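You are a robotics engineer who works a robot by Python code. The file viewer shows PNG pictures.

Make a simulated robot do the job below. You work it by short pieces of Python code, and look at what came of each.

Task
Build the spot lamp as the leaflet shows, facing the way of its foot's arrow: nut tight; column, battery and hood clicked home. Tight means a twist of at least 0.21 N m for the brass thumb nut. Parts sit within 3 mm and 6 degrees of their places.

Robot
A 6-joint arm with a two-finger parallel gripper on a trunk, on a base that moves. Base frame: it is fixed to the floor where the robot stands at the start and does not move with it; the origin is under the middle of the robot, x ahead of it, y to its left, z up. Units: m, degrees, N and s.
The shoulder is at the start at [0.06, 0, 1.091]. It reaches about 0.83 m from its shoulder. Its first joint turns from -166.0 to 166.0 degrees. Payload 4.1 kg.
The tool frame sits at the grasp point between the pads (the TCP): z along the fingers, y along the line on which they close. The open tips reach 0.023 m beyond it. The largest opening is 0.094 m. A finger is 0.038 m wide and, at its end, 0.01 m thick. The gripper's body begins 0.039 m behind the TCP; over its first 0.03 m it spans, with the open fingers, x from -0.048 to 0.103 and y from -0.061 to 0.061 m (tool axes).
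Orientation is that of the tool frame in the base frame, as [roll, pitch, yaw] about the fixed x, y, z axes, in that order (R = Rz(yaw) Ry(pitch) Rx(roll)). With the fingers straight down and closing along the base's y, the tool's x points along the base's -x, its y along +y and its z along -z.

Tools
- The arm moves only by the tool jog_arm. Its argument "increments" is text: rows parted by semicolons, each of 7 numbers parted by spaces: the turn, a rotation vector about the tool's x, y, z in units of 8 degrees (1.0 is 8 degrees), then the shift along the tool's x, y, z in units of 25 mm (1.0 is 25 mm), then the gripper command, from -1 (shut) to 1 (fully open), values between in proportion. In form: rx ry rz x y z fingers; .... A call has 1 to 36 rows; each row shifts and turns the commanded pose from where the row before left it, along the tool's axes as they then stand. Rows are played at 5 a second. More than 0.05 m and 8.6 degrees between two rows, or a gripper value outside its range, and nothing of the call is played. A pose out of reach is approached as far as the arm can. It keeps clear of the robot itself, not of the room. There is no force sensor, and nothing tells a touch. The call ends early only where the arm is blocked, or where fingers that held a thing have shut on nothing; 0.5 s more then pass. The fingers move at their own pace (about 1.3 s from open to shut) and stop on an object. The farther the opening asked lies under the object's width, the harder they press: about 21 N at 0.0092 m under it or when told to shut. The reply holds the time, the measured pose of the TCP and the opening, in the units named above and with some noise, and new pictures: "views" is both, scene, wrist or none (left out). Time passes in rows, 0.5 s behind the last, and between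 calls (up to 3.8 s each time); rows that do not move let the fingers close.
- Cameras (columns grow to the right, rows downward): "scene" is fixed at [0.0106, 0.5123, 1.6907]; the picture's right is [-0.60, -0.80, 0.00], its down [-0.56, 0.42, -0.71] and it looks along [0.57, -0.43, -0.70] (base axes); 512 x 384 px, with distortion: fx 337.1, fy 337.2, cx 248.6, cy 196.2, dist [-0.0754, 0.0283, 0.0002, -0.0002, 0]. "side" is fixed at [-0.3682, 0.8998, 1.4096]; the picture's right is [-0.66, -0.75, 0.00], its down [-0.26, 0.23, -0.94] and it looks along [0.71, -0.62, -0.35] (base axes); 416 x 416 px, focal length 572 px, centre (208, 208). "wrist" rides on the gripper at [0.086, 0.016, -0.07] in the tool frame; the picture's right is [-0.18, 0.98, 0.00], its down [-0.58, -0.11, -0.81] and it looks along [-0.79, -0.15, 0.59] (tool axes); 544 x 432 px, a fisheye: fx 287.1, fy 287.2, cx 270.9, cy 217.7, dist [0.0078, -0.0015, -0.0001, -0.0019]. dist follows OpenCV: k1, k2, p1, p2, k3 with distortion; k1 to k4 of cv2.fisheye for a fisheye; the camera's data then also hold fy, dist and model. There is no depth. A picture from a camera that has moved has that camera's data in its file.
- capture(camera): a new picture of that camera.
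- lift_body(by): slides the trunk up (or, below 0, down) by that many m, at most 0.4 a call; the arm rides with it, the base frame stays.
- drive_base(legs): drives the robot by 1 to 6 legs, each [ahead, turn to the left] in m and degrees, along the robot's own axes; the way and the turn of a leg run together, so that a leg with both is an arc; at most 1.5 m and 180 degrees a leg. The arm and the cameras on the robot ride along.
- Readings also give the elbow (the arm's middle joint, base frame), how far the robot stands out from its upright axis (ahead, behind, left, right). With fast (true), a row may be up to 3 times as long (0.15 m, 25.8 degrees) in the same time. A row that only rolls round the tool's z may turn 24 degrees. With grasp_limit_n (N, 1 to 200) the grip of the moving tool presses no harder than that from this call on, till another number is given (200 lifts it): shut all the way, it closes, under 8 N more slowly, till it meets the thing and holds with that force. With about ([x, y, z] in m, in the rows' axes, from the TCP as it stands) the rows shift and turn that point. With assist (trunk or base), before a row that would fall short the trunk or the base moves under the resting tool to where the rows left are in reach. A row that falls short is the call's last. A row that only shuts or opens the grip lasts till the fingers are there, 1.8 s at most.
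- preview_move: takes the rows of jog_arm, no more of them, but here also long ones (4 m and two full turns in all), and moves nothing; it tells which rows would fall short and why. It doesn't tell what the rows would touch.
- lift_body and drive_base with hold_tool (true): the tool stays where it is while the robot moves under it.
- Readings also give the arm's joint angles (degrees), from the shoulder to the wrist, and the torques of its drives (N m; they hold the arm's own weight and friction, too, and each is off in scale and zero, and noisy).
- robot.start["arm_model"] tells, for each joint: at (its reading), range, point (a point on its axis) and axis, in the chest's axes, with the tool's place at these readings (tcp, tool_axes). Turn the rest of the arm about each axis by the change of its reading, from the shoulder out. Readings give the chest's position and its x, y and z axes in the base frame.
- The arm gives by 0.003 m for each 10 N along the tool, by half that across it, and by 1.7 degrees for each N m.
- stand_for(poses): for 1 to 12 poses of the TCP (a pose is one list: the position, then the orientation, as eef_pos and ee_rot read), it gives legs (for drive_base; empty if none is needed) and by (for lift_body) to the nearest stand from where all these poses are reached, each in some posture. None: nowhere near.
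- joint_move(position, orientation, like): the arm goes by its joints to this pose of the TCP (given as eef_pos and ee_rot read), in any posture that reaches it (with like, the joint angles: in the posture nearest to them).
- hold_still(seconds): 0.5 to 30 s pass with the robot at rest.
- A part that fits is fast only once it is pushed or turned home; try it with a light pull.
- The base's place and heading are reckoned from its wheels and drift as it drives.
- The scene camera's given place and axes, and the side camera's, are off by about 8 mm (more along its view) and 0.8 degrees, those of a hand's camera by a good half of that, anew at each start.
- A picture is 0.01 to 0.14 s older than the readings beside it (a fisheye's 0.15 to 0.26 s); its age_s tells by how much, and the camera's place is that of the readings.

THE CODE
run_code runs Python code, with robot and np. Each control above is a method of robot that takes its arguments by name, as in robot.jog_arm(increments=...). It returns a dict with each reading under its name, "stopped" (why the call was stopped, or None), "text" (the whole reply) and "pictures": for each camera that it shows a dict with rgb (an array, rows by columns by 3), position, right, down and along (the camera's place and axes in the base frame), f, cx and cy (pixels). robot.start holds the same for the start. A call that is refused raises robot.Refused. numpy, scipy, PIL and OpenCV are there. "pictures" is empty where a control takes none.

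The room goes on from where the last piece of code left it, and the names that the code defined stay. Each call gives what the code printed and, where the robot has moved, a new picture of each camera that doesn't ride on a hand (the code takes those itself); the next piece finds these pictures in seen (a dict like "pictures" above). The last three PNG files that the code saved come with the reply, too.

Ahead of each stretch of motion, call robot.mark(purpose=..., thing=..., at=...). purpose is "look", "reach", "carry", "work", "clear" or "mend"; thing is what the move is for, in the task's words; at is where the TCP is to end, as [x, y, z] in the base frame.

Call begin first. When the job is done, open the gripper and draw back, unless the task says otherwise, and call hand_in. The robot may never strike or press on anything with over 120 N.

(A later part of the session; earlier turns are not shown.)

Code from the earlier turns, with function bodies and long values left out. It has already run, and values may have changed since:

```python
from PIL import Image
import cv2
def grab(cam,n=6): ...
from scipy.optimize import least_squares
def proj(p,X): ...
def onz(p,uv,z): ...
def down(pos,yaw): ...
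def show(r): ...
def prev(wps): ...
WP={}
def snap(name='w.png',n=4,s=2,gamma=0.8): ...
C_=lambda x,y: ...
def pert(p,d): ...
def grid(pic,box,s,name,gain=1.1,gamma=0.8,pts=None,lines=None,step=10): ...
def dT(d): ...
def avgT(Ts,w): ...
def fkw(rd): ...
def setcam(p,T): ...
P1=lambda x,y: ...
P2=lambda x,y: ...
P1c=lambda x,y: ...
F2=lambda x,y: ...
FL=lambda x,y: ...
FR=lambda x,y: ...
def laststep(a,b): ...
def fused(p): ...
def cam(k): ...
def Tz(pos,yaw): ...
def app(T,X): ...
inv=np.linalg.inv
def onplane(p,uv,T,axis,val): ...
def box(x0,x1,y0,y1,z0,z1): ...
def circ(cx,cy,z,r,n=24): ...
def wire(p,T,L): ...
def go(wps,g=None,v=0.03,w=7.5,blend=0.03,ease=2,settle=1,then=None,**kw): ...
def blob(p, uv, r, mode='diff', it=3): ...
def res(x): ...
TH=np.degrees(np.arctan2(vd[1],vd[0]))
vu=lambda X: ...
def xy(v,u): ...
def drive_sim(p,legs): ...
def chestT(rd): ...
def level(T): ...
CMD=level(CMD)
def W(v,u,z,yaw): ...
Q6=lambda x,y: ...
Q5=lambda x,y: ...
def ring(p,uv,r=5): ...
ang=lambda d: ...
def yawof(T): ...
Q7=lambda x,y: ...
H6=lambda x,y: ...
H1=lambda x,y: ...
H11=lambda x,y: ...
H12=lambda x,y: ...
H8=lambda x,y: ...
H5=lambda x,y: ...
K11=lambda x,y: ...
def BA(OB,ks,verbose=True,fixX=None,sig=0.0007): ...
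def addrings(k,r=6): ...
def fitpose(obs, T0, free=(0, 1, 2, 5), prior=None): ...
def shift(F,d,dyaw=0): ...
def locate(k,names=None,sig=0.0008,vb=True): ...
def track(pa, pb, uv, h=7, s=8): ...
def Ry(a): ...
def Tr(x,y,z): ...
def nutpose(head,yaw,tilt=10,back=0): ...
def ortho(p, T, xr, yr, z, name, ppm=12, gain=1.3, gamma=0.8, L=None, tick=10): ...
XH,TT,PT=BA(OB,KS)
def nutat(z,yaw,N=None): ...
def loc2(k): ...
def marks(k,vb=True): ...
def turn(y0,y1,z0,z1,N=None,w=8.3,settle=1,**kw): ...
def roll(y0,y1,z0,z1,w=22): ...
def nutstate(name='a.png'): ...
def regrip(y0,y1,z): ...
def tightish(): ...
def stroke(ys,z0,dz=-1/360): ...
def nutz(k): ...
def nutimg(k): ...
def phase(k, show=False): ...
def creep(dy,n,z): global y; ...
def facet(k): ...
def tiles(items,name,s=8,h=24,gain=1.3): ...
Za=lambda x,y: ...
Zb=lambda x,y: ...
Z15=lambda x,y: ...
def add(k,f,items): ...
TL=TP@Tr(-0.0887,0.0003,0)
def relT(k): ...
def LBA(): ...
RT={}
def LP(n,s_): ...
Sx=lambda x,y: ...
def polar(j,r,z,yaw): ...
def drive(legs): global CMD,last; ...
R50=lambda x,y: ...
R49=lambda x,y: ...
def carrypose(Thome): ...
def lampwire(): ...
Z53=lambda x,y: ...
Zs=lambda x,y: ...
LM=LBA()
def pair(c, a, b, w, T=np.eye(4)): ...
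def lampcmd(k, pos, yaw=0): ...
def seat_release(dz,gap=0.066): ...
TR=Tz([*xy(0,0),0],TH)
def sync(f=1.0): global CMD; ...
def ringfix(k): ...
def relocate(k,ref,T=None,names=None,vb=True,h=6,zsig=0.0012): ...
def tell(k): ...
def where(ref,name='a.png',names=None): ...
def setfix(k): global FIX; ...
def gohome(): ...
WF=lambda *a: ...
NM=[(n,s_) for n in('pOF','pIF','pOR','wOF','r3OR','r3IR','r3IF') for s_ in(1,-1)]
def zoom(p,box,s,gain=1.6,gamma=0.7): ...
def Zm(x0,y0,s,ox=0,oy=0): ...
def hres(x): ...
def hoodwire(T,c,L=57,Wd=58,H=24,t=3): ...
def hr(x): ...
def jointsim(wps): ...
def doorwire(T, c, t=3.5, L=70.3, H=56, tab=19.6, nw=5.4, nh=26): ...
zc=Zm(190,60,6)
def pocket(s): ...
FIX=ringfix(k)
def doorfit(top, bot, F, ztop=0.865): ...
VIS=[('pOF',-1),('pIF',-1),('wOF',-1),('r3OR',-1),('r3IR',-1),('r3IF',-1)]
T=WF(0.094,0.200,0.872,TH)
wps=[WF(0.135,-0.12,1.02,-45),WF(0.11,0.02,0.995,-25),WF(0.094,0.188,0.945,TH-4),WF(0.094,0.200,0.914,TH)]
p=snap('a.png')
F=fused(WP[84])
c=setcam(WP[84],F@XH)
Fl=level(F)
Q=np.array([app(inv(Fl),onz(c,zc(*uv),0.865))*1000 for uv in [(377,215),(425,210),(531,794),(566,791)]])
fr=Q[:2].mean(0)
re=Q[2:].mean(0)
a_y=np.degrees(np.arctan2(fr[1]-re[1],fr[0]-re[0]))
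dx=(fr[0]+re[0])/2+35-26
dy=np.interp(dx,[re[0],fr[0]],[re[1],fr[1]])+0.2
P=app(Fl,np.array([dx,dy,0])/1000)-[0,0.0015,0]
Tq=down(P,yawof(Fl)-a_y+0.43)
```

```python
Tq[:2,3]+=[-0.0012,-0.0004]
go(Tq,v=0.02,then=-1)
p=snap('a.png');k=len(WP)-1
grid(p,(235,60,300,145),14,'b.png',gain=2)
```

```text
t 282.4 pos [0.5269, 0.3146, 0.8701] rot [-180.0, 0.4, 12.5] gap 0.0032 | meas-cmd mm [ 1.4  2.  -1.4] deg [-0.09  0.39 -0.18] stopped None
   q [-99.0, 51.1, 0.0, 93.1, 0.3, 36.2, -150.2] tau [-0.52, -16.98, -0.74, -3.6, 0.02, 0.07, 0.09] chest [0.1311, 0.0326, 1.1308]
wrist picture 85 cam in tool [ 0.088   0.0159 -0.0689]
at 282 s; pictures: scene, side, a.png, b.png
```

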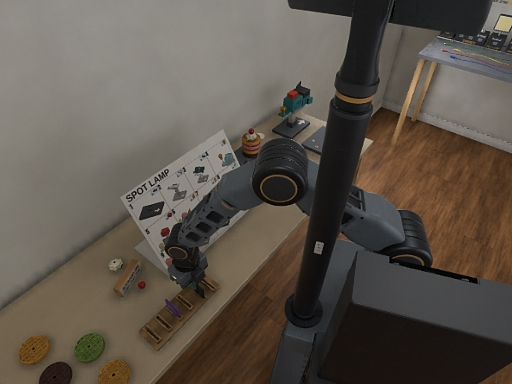

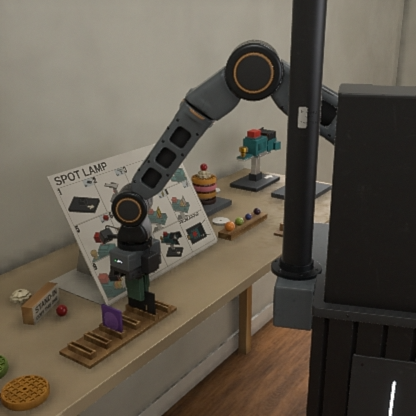

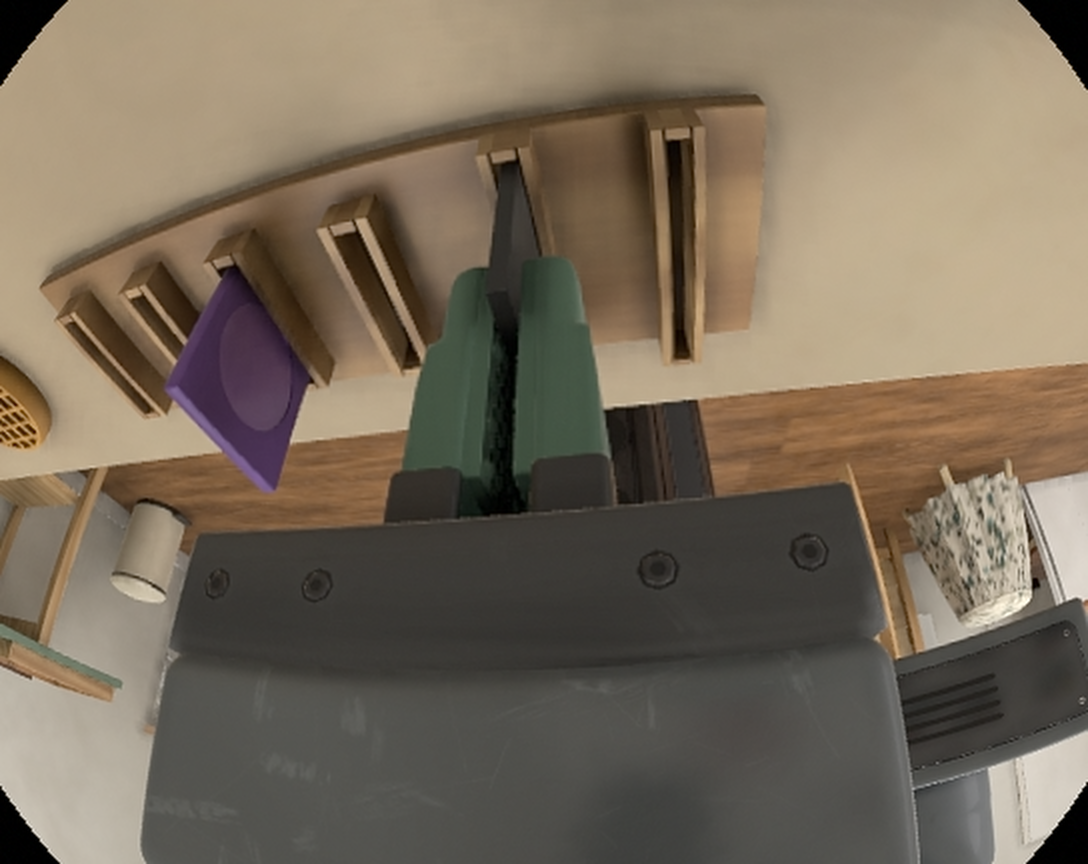

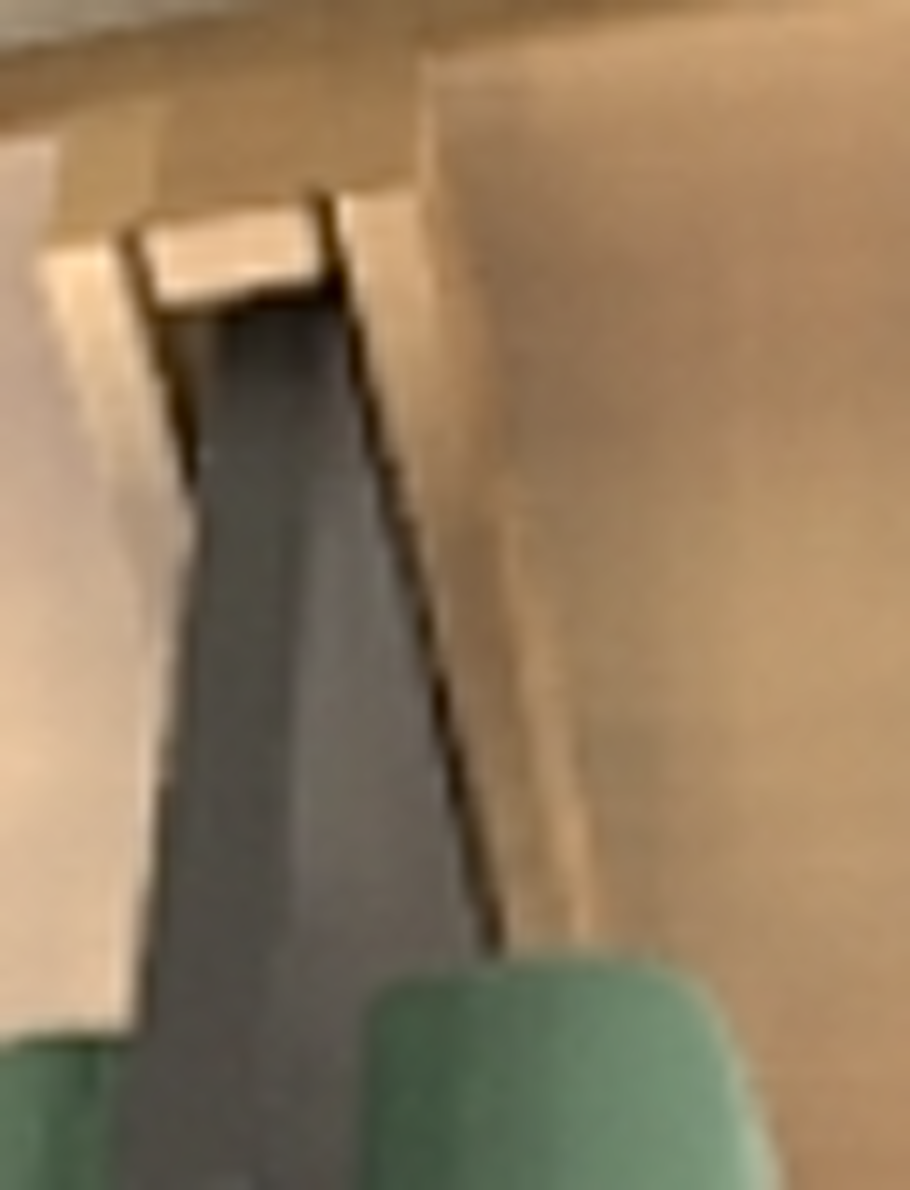

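```python
Th=TL@pocket(-1)@down([0.036,-0.001,0.165],0)
Tg=TL@pocket(-1)@down([0.034,0,0.066],0);robot.mark(purpose='carry',thing='second barn door',at=(inv(FIX)@Tg)[:3,3].tolist())
sync(0.6)
wps=[shift(TR,[0,0,62]),WF(0.10,0.03,1.01,-30),carrypose(Th)]
jointsim(wps)
go(wps,v=0.035,ease=3,settle=0)
gohome()
p=snap('a.png');k=len(WP)-1;FIXold=FIX.copy()
FIX=ringfix(k)
print(np.round((inv(TL)@FIX@fused(p))[:3,3]*1000,1),np.round((inv(TL)@FIXold@fused(p))[:3,3]*1000,1))
grid(p,(160,50,310,170),8,'b.png',gain=1.8)
```

```text
sync [ 1.4  2.  -1.8]
-99 -151 [0.091 0.201 0.887] leaflet margin 0.043
-99 -151 [0.091 0.198 0.918] leaflet margin 0.059
-95 -145 [0.093 0.167 0.948] leaflet margin 0.078
-90 -139 [0.095 0.121 0.969] leaflet margin 0.089
-85 -133 [0.098 0.076 0.989] leaflet margin 0.095
-79 -127 [0.1   0.03  1.008] leaflet margin 0.106
-72 -125 [ 0.103 -0.019  1.02 ] leaflet margin 0.114
-66 -123 [ 0.107 -0.067  1.029] leaflet margin 0.124
-60 -121 [ 0.11  -0.116  1.039] leaflet margin 0.136
-54 -118 [ 0.113 -0.165  1.049] leaflet margin 0.149
-48 -115 [ 0.116 -0.214  1.059] leaflet margin 0.165
-43 -112 [ 0.12  -0.263  1.068] leaflet margin 0.171
-40 -109 [ 0.122 -0.295  1.075] leaflet margin 0.168
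-39 -108 [ 0.123 -0.312  1.078] leaflet margin 0.167
t 287.1 pos [0.6697, -0.1766, 1.0791] rot [179.7, -0.1, -90.4] gap 0.0032 | meas-cmd mm [3.5 3.7 1.2] deg [-0.1   0.3   0.12] stopped None
   q [-38.9, 35.2, 0.0, 79.7, -0.2, 65.5, -107.1] tau [0.01, -17.09, -0.35, -4.52, -0.02, -0.05, 0.13] chest [0.1311, 0.0326, 1.1308]
leg 0.5272756606521529 0.2668227310024782
t 290.3 pos [0.9722, -0.6306, 1.0798] rot [179.7, -0.2, -90.5] gap 0.0032 | meas-cmd mm [0.2 2.7 2.1] deg [-0.2   0.3   0.08] stopped None
   q [-39.0, 35.1, 0.0, 79.8, -0.2, 65.4, -107.1] tau [-0.2, -17.15, -0.46, -5.03, 0.02, -0.05, 0.07] chest [0.4371, -0.4198, 1.1304]
base [0.4381, -0.4179, -56.5]
wrist picture 86 cam in tool [ 0.0868  0.0133 -0.0686]
rings (np.float32(42.86072), np.float64(-2.0), np.float64(-23.0))
[208.2 -30.5 166.1] [204.3 -29.8 166.1]
at 290 s; pictures: scene, side, a.png, b.png
```

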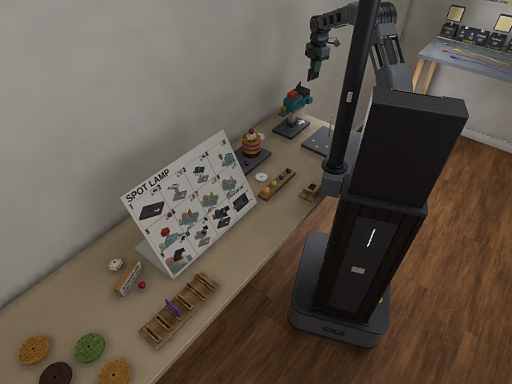

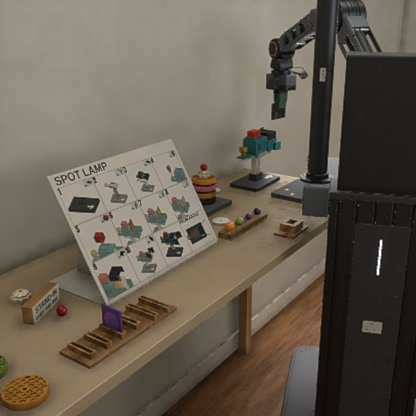

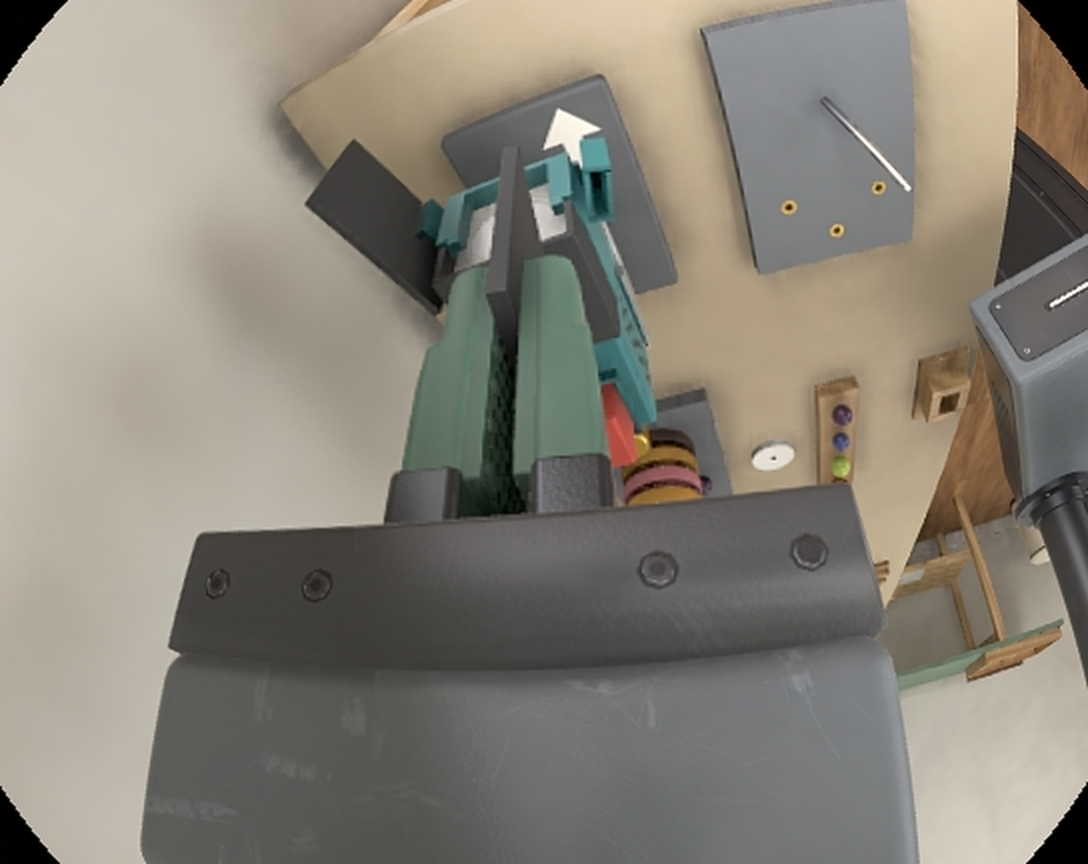

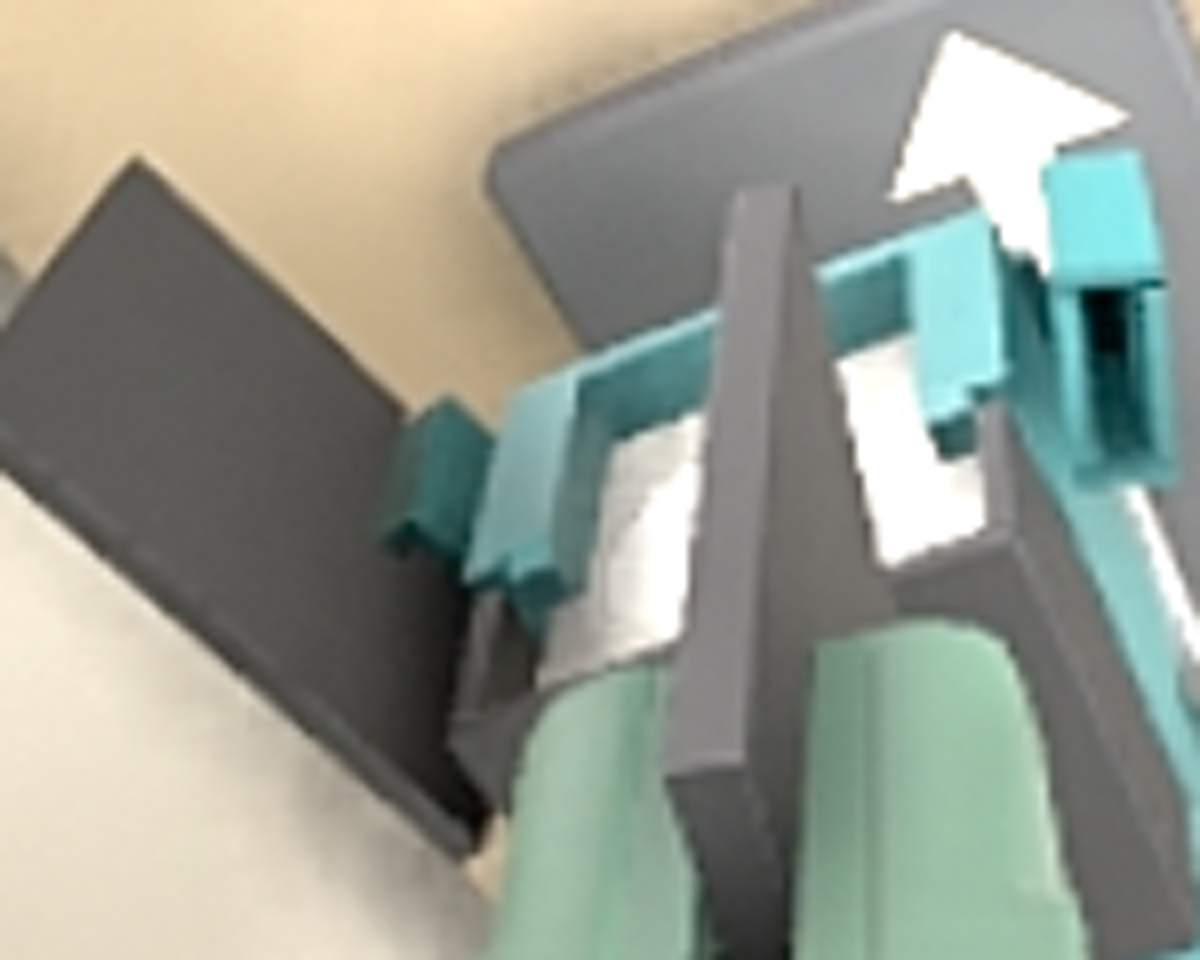

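```python
z8=Zm(160,50,8)
LM['hTF']=np.array([171.7,29.4,64.3]);LM['hTR']=np.array([116.4,29.4,64.3]);LM['wOFb']=np.array([174.1,29.4,0])
def manual(k,O,T0):
    X=np.array([LP(n,s_) for n,s_,u in O]);uv=np.array([u for n,s_,u in O])
    s=least_squares(lambda d:np.r_[(proj(setcam(WP[k],T0@dT(d)@XH),X)-uv).ravel()/0.5,d[:3]/[0.01,0.01,0.0015],d[3:]/np.radians([0.15,0.15,0.6])],np.zeros(6),x_scale=0.001,loss='soft_l1');RT[k]=T0@dT(s.x);print(np.round(s.fun[:-6]*0.5,1));tell(k)
T0=inv(TL)@FIXold@fused(WP[86])
manual(86,[('pOF',-1,z8(1168,276)),('pIF',-1,z8(1052,285)),('pOR',-1,z8(1178,482)),('pIR',-1,z8(1073,488)),('pOFb',-1,z8(1140,148)),('wOF',-1,z8(1005,372)),('wOF',1,z8(465,572)),('hTF',-1,z8(1020,545)),('hTF',1,z8(447,743)),('wOFb',1,z8(512,392)),('wOFb',-1,z8(985,207))],T0)
T1=RT[86].copy()
for ref in (65,68,76):
    relocate(86,ref,T=T1,names=[('pOF',-1),('pIF',-1),('pOR',-1),('wOF',-1),('r3IR',-1),('r3IF',-1),('r3IR',1),('r3IF',1),('wOF',1)]);tell(86)
RT[86]=T1;setfix(86)
a,b,ex=doorfit([z8(665,772),z8(746,763)],[z8(733,188),z8(793,181)],fused(WP[85]))
c=setcam(WP[86],RT[86]@XH)
grid(WP[86],(145,50,315,175),7,'b.png',gain=1.8,lines=doorwire(pocket(1)@Tr(0,0,0.004),c,t=4,L=70,tab=20,H=56.5))
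```

```text
[-0.8 -0.5  0.  -0.1 -0.   0.4  0.6  0.8 -2.4  0.1 -0.4  1.1  0.2  1.1  0.2 -1.2 -0.1 -0.3  0.3 -0.6  0.3 -0.2]
hand in lamp [201.5 -25.7 164.1] yaw -12.3 z axis [ 0.0008 -0.0065 -1.    ]
relocate 1 pts, median res 0.02 [3.5 6.3 0.1] [-0.01  0.01 -0.03]
hand in lamp [203.6 -32.7 164. ] yaw -12.27 z axis [ 0.0009 -0.0067 -1.    ]
relocate 4 pts, median res 0.26 [-1.1  0.3  0.1] [-0.01  0.    0.11]
hand in lamp [200.4 -25.7 164. ] yaw -12.41 z axis [ 0.0008 -0.0067 -1.    ]
relocate 3 pts, median res 0.01 [-1.3  0.1  0. ] [-0.01 -0.    0.33]
hand in lamp [200.2 -25.5 164.1] yaw -12.63 z axis [ 0.0007 -0.0067 -1.    ]
top [[25.64, -1.9, 4.47], [25.44, 1.66, 4.47]]
bottom [[25.98, -2.19, 63.03], [25.98, 1.66, 62.46]] height 0.058275037868659604 up [-0.0075  0.0004 -1.    ]
at 290 s; pictures: b.png
```

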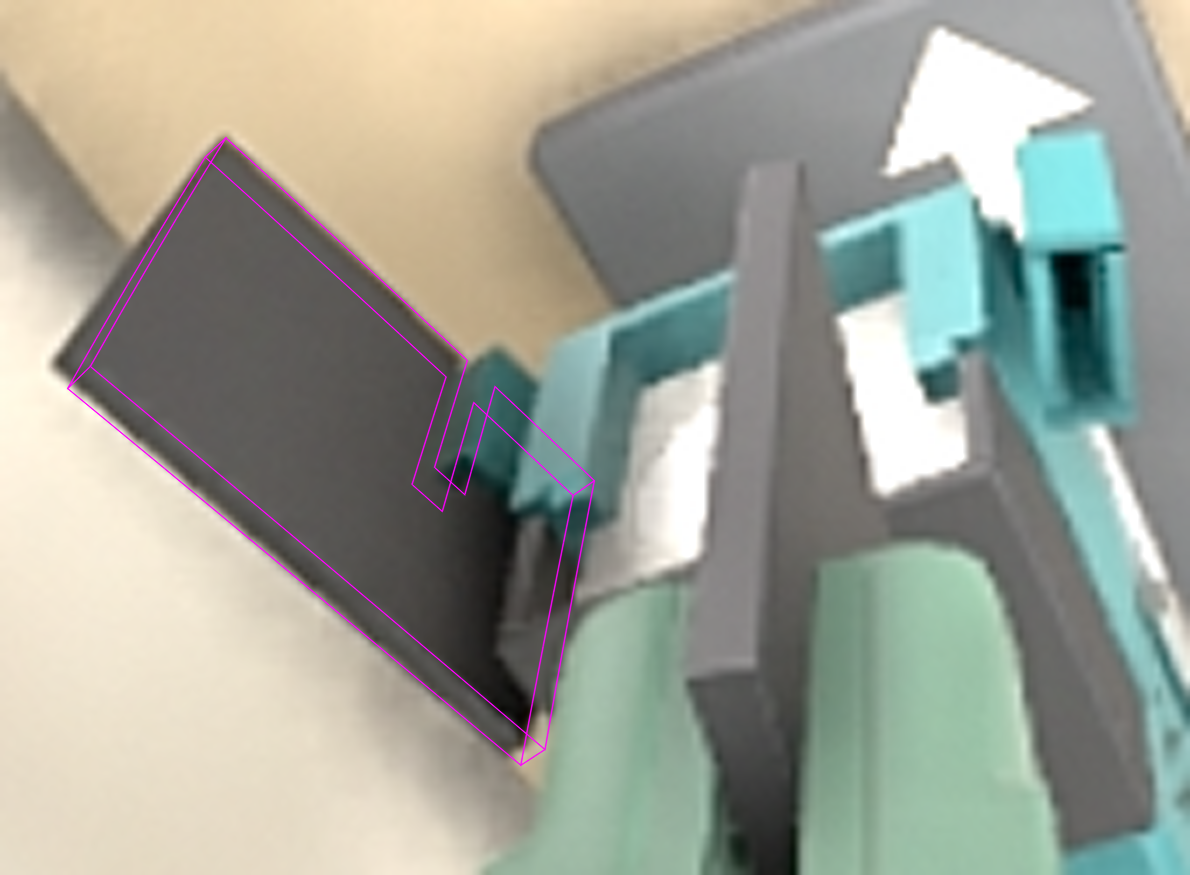

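```python
RT[86][:3,3]=[0.2008,-0.0257,0.1641];setfix(86)
sync(0.5)
tg=app(pocket(-1),np.array([0.0339,0.0,0.099]))*1000;print(tg)
go([lampcmd(86,[tg[0],tg[1],143],-13.5),lampcmd(86,tg,-13.5)],v=0.018,blend=0.012,settle=2)
p=snap('a.png');k=len(WP)-1
RT[k]=inv(TL)@FIX@fused(p);tell(k)
c=setcam(p,RT[k]@XH)
ALL=NM+[('pOFb',-1),('wOFb',1),('wOFb',-1),('hTF',1)]
grid(p,(165,65,315,205),8,'b.png',gain=1.6,pts=proj(c,np.array([LP(*n) for n in ALL])))
```

```text
sync [1.7 2.7 1.5]
[195.7073 -46.4437  99.    ]
t 292.1 pos [0.9511, -0.6328, 1.0136] rot [179.6, 0.0, -91.6] gap 0.0032 | meas-cmd mm [-0.4 -1.6  0.2] deg [0.01 0.4  0.05] stopped None
   q [-38.2, 36.7, 0.0, 89.4, -0.2, 54.4, -106.7] tau [-0.16, -16.39, -0.49, -4.69, 0.05, 0.07, 0.05] chest [0.4373, -0.4198, 1.1304]
wrist picture 87 cam in tool [ 0.0845  0.0138 -0.0697]
hand in lamp [197.  -47.2 100. ] yaw -13.46 z axis [-0.0013 -0.0082 -1.    ]
at 292 s; pictures: scene, side, a.png, b.png
```

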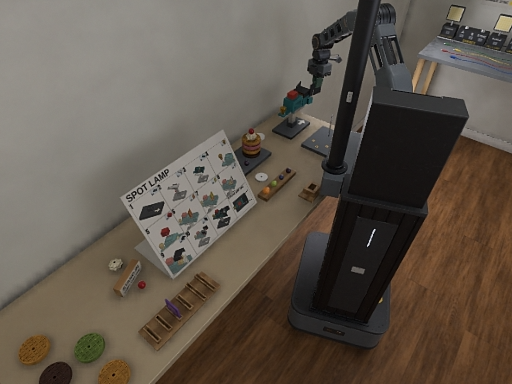

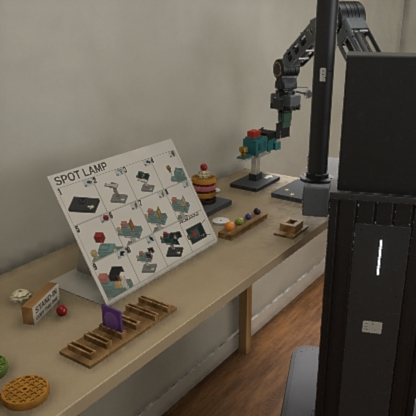

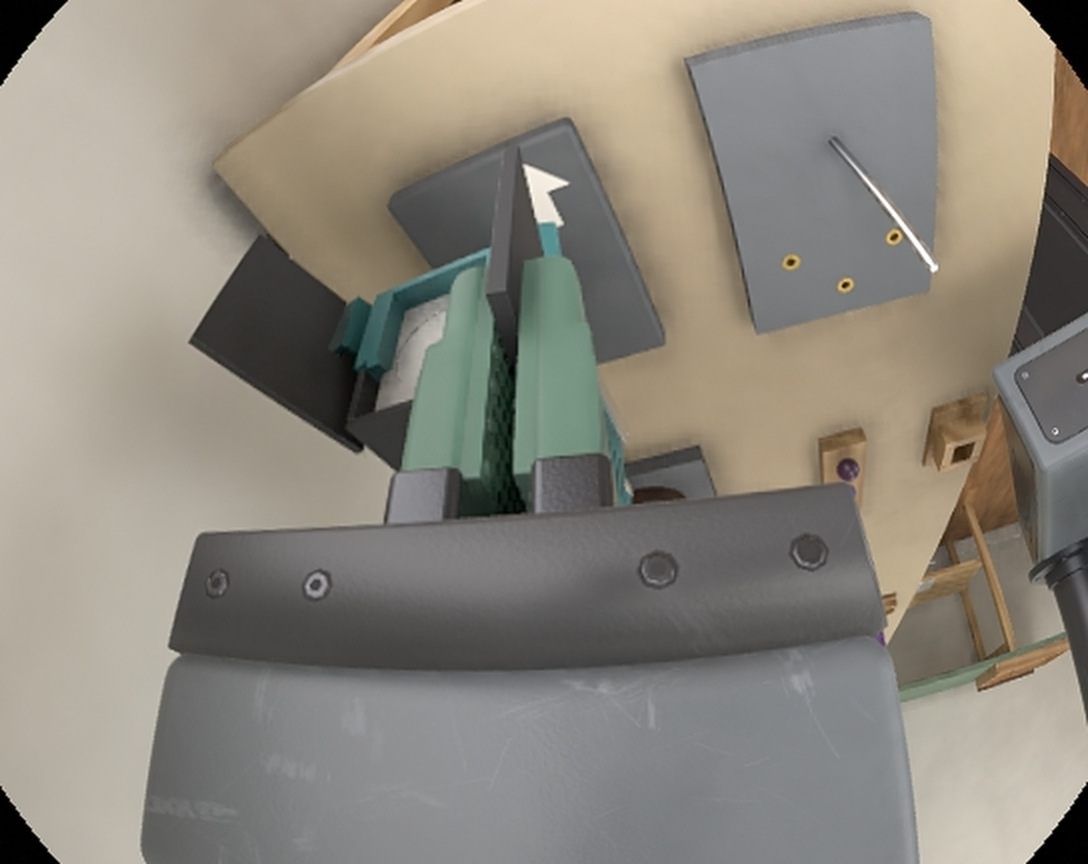

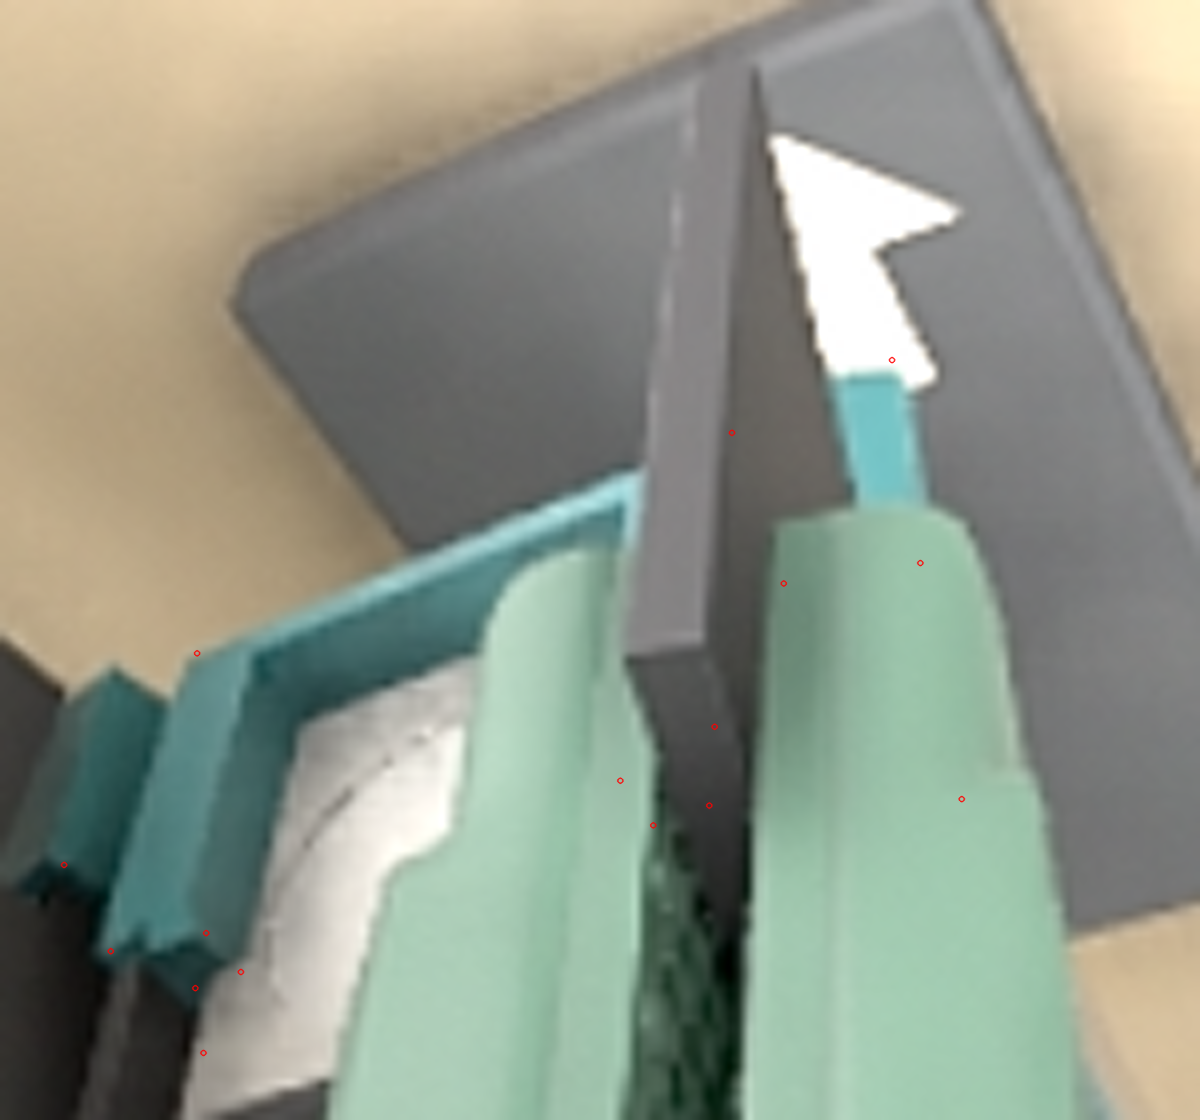

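```python
V2=[('pIF',1),('wOF',1),('r3IF',1),('r3IR',1),('r3OR',1),('hTF',1)]
relocate(87,86,names=V2);tell(87);Ta=RT[87].copy()
def side_by(ks,Ps,h=9,s=14,gain=1.8):
    rows=[]
    for k in ks:
        c=setcam(WP[k],RT[k]@XH);r=[]
        for P in Ps:
            u=proj(c,P);gx,gy=np.meshgrid((np.arange(2*h*s)-h*s+0.5)/s+u[0],(np.arange(2*h*s)-h*s+0.5)/s+u[1])
            a=cv2.remap(np.asarray(WP[k]['rgb'],np.float32),gx.astype(np.float32),gy.astype(np.float32),cv2.INTER_CUBIC);a=np.ascontiguousarray((np.clip(a*gain/255,0,1)**0.8*255).astype(np.uint8))
            cv2.drawMarker(a,(h*s,h*s),(255,0,0),cv2.MARKER_CROSS,2*s,1);a[:,-1]=0;a[-1]=0;r.append(a)
        rows.append(np.hstack(r))
    return np.vstack(rows)
Image.fromarray(side_by([68,86,87],[LP('pOFb',-1),LP('wOFb',1),LP('wOF',1),LP('hTF',1),LP('pIF',1)])).save('a.png')
```

```text
relocate 6 pts, median res 0.16 [-1.2  0.8  0.2] [-0.02 -0.01  0.22]
hand in lamp [195.7 -47.7  99.8] yaw -13.68 z axis [-0.0016 -0.0086 -1.    ]
at 292 s; pictures: a.png
```

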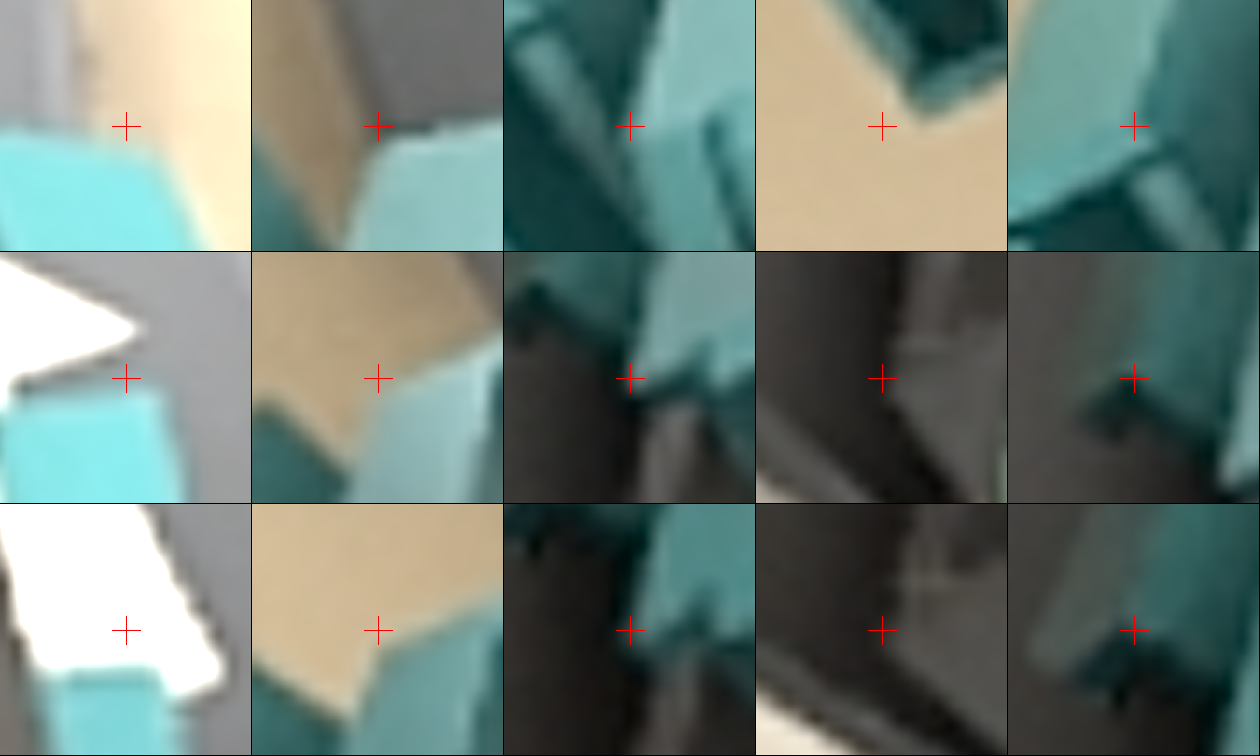

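```python
PF=inv(FIX)@TL@pocket(-1)
go([shift(PF,[-0.7,1.2,-5]),shift(PF,[-0.7,1.2,-18])],v=0.007,blend=0.002,settle=1)
k=where(87,names=V2)
print('in pocket frame',np.round((inv(pocket(-1))@RT[k])[:3,3]*1000,1))
p=WP[k];c=setcam(p,RT[k]@XH)
grid(p,(150,65,320,245),6,'b.png',gain=1.6,pts=np.r_[proj(c,np.array([LP(*n) for n in V2+[('pOFb',-1)]])),[z8(665,772),z8(746,763),z8(733,188),z8(793,181)]])
```

```text
t 293.6 pos [0.9544, -0.6304, 0.9965] rot [179.7, -0.2, -91.8] gap 0.0032 | meas-cmd mm [1.6 0.2 1.1] deg [-0.19  0.31 -0.15] stopped None
   q [-38.5, 38.4, 0.0, 89.7, -0.5, 52.1, -106.1] tau [-0.6, -16.52, -0.39, -3.78, 0.34, 0.28, -0.01] chest [0.4373, -0.4201, 1.1304]
wrist picture 88 cam in tool [ 0.0864  0.0167 -0.0698]
relocate 6 pts, median res 0.04 [-0.7  1.2 -0.3] [-0.02 -0.    0.05]
hand in lamp [195.3 -46.2  83.5] yaw -13.62 z axis [ 0.0037 -0.0064 -1.    ]
in pocket frame [33.4  0.2 83.5]
at 294 s; pictures: scene, side, a.png, b.png
```

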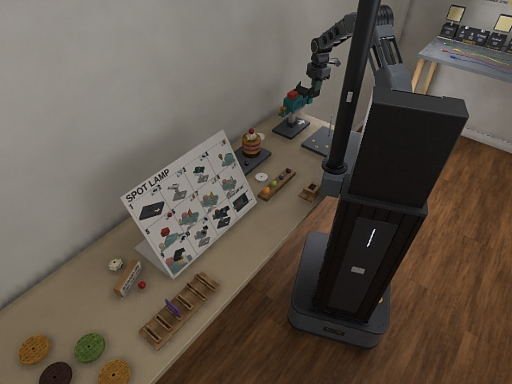

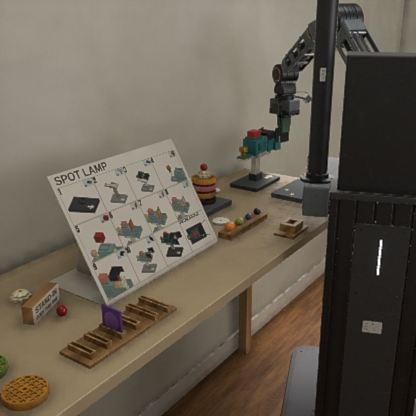

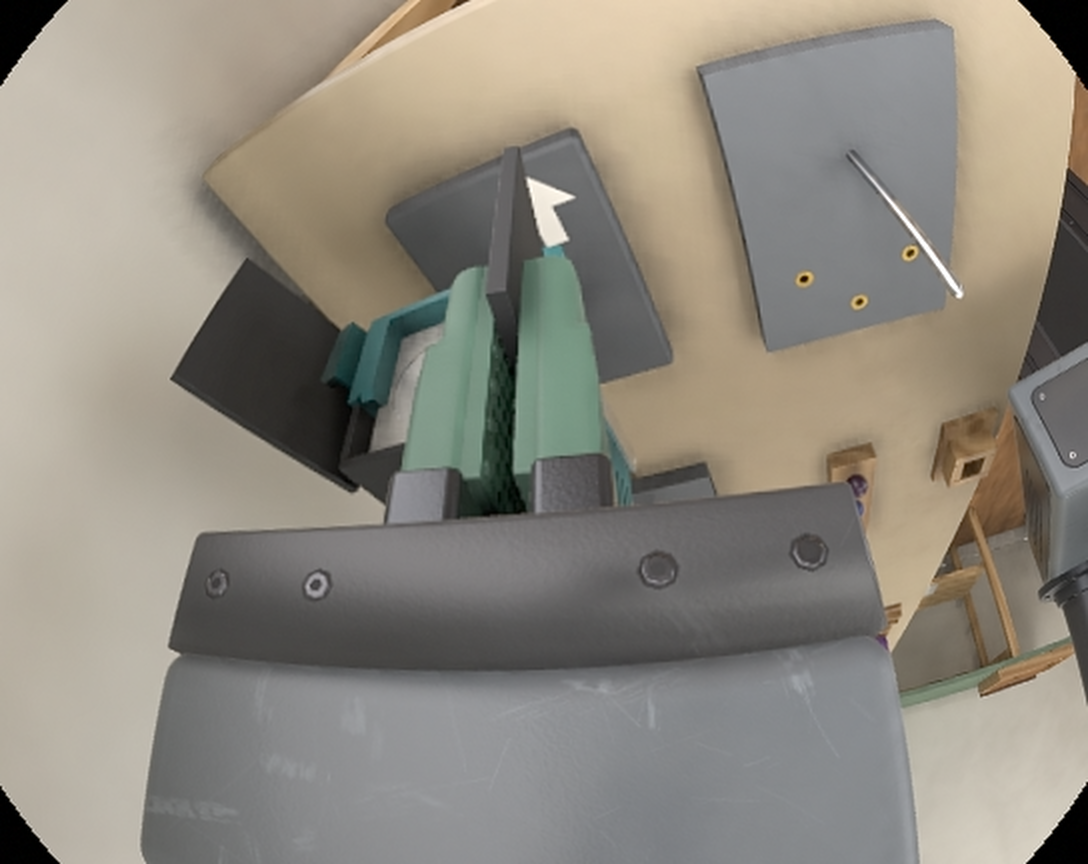

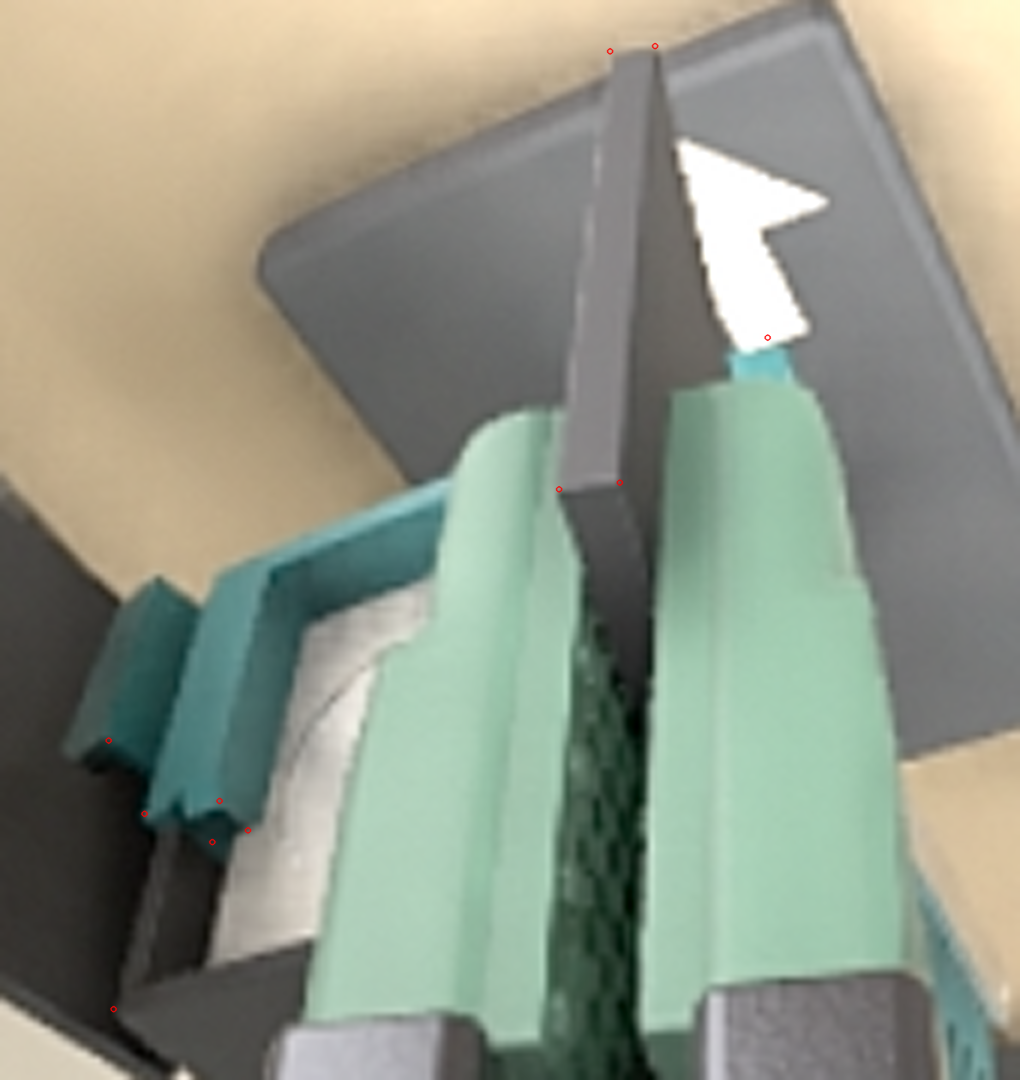

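```python
go([shift(PF,[0.6,0.2,-4]),shift(PF,[0.8,0.3,-18.5])],v=0.008,blend=0.004,settle=1)
k=where(88,names=V2)
print('in pocket frame',np.round((inv(pocket(-1))@RT[k])[:3,3]*1000,1))
p=WP[k];c=setcam(p,RT[k]@XH)
grid(p,(150,65,320,255),6,'b.png',gain=1.6,pts=np.r_[proj(c,np.array([LP(*n) for n in V2+[('pOFb',-1)]])),[z8(665,772),z8(746,763),z8(733,188),z8(793,181)]])
sd=grab('side',8);grid(sd,(230,100,300,175),14,'c.png',gain=1.7)
```

```text
t 294.9 pos [0.9519, -0.6312, 0.9796] rot [179.8, 0.1, -91.7] gap 0.0032 | meas-cmd mm [-1.1  0.2  2.7] deg [ 0.11  0.2  -0.05] stopped None
   q [-38.2, 40.1, 0.0, 90.2, 0.0, 50.0, -106.7] tau [-0.98, -13.72, -0.57, -2.95, 0.21, 0.54, -0.08] chest [0.437, -0.42, 1.1305]
wrist picture 89 cam in tool [ 0.0858  0.0161 -0.0699]
relocate 6 pts, median res 0.22 [-0.3  0.4 -0.8] [ 0.05  0.03 -0.09]
hand in lamp [196.1 -47.4  66.9] yaw -13.47 z axis [-0.0017 -0.003  -1.    ]
in pocket frame [34.5 -0.8 66.9]
at 295 s; pictures: scene, side, a.png, b.png, c.png
```

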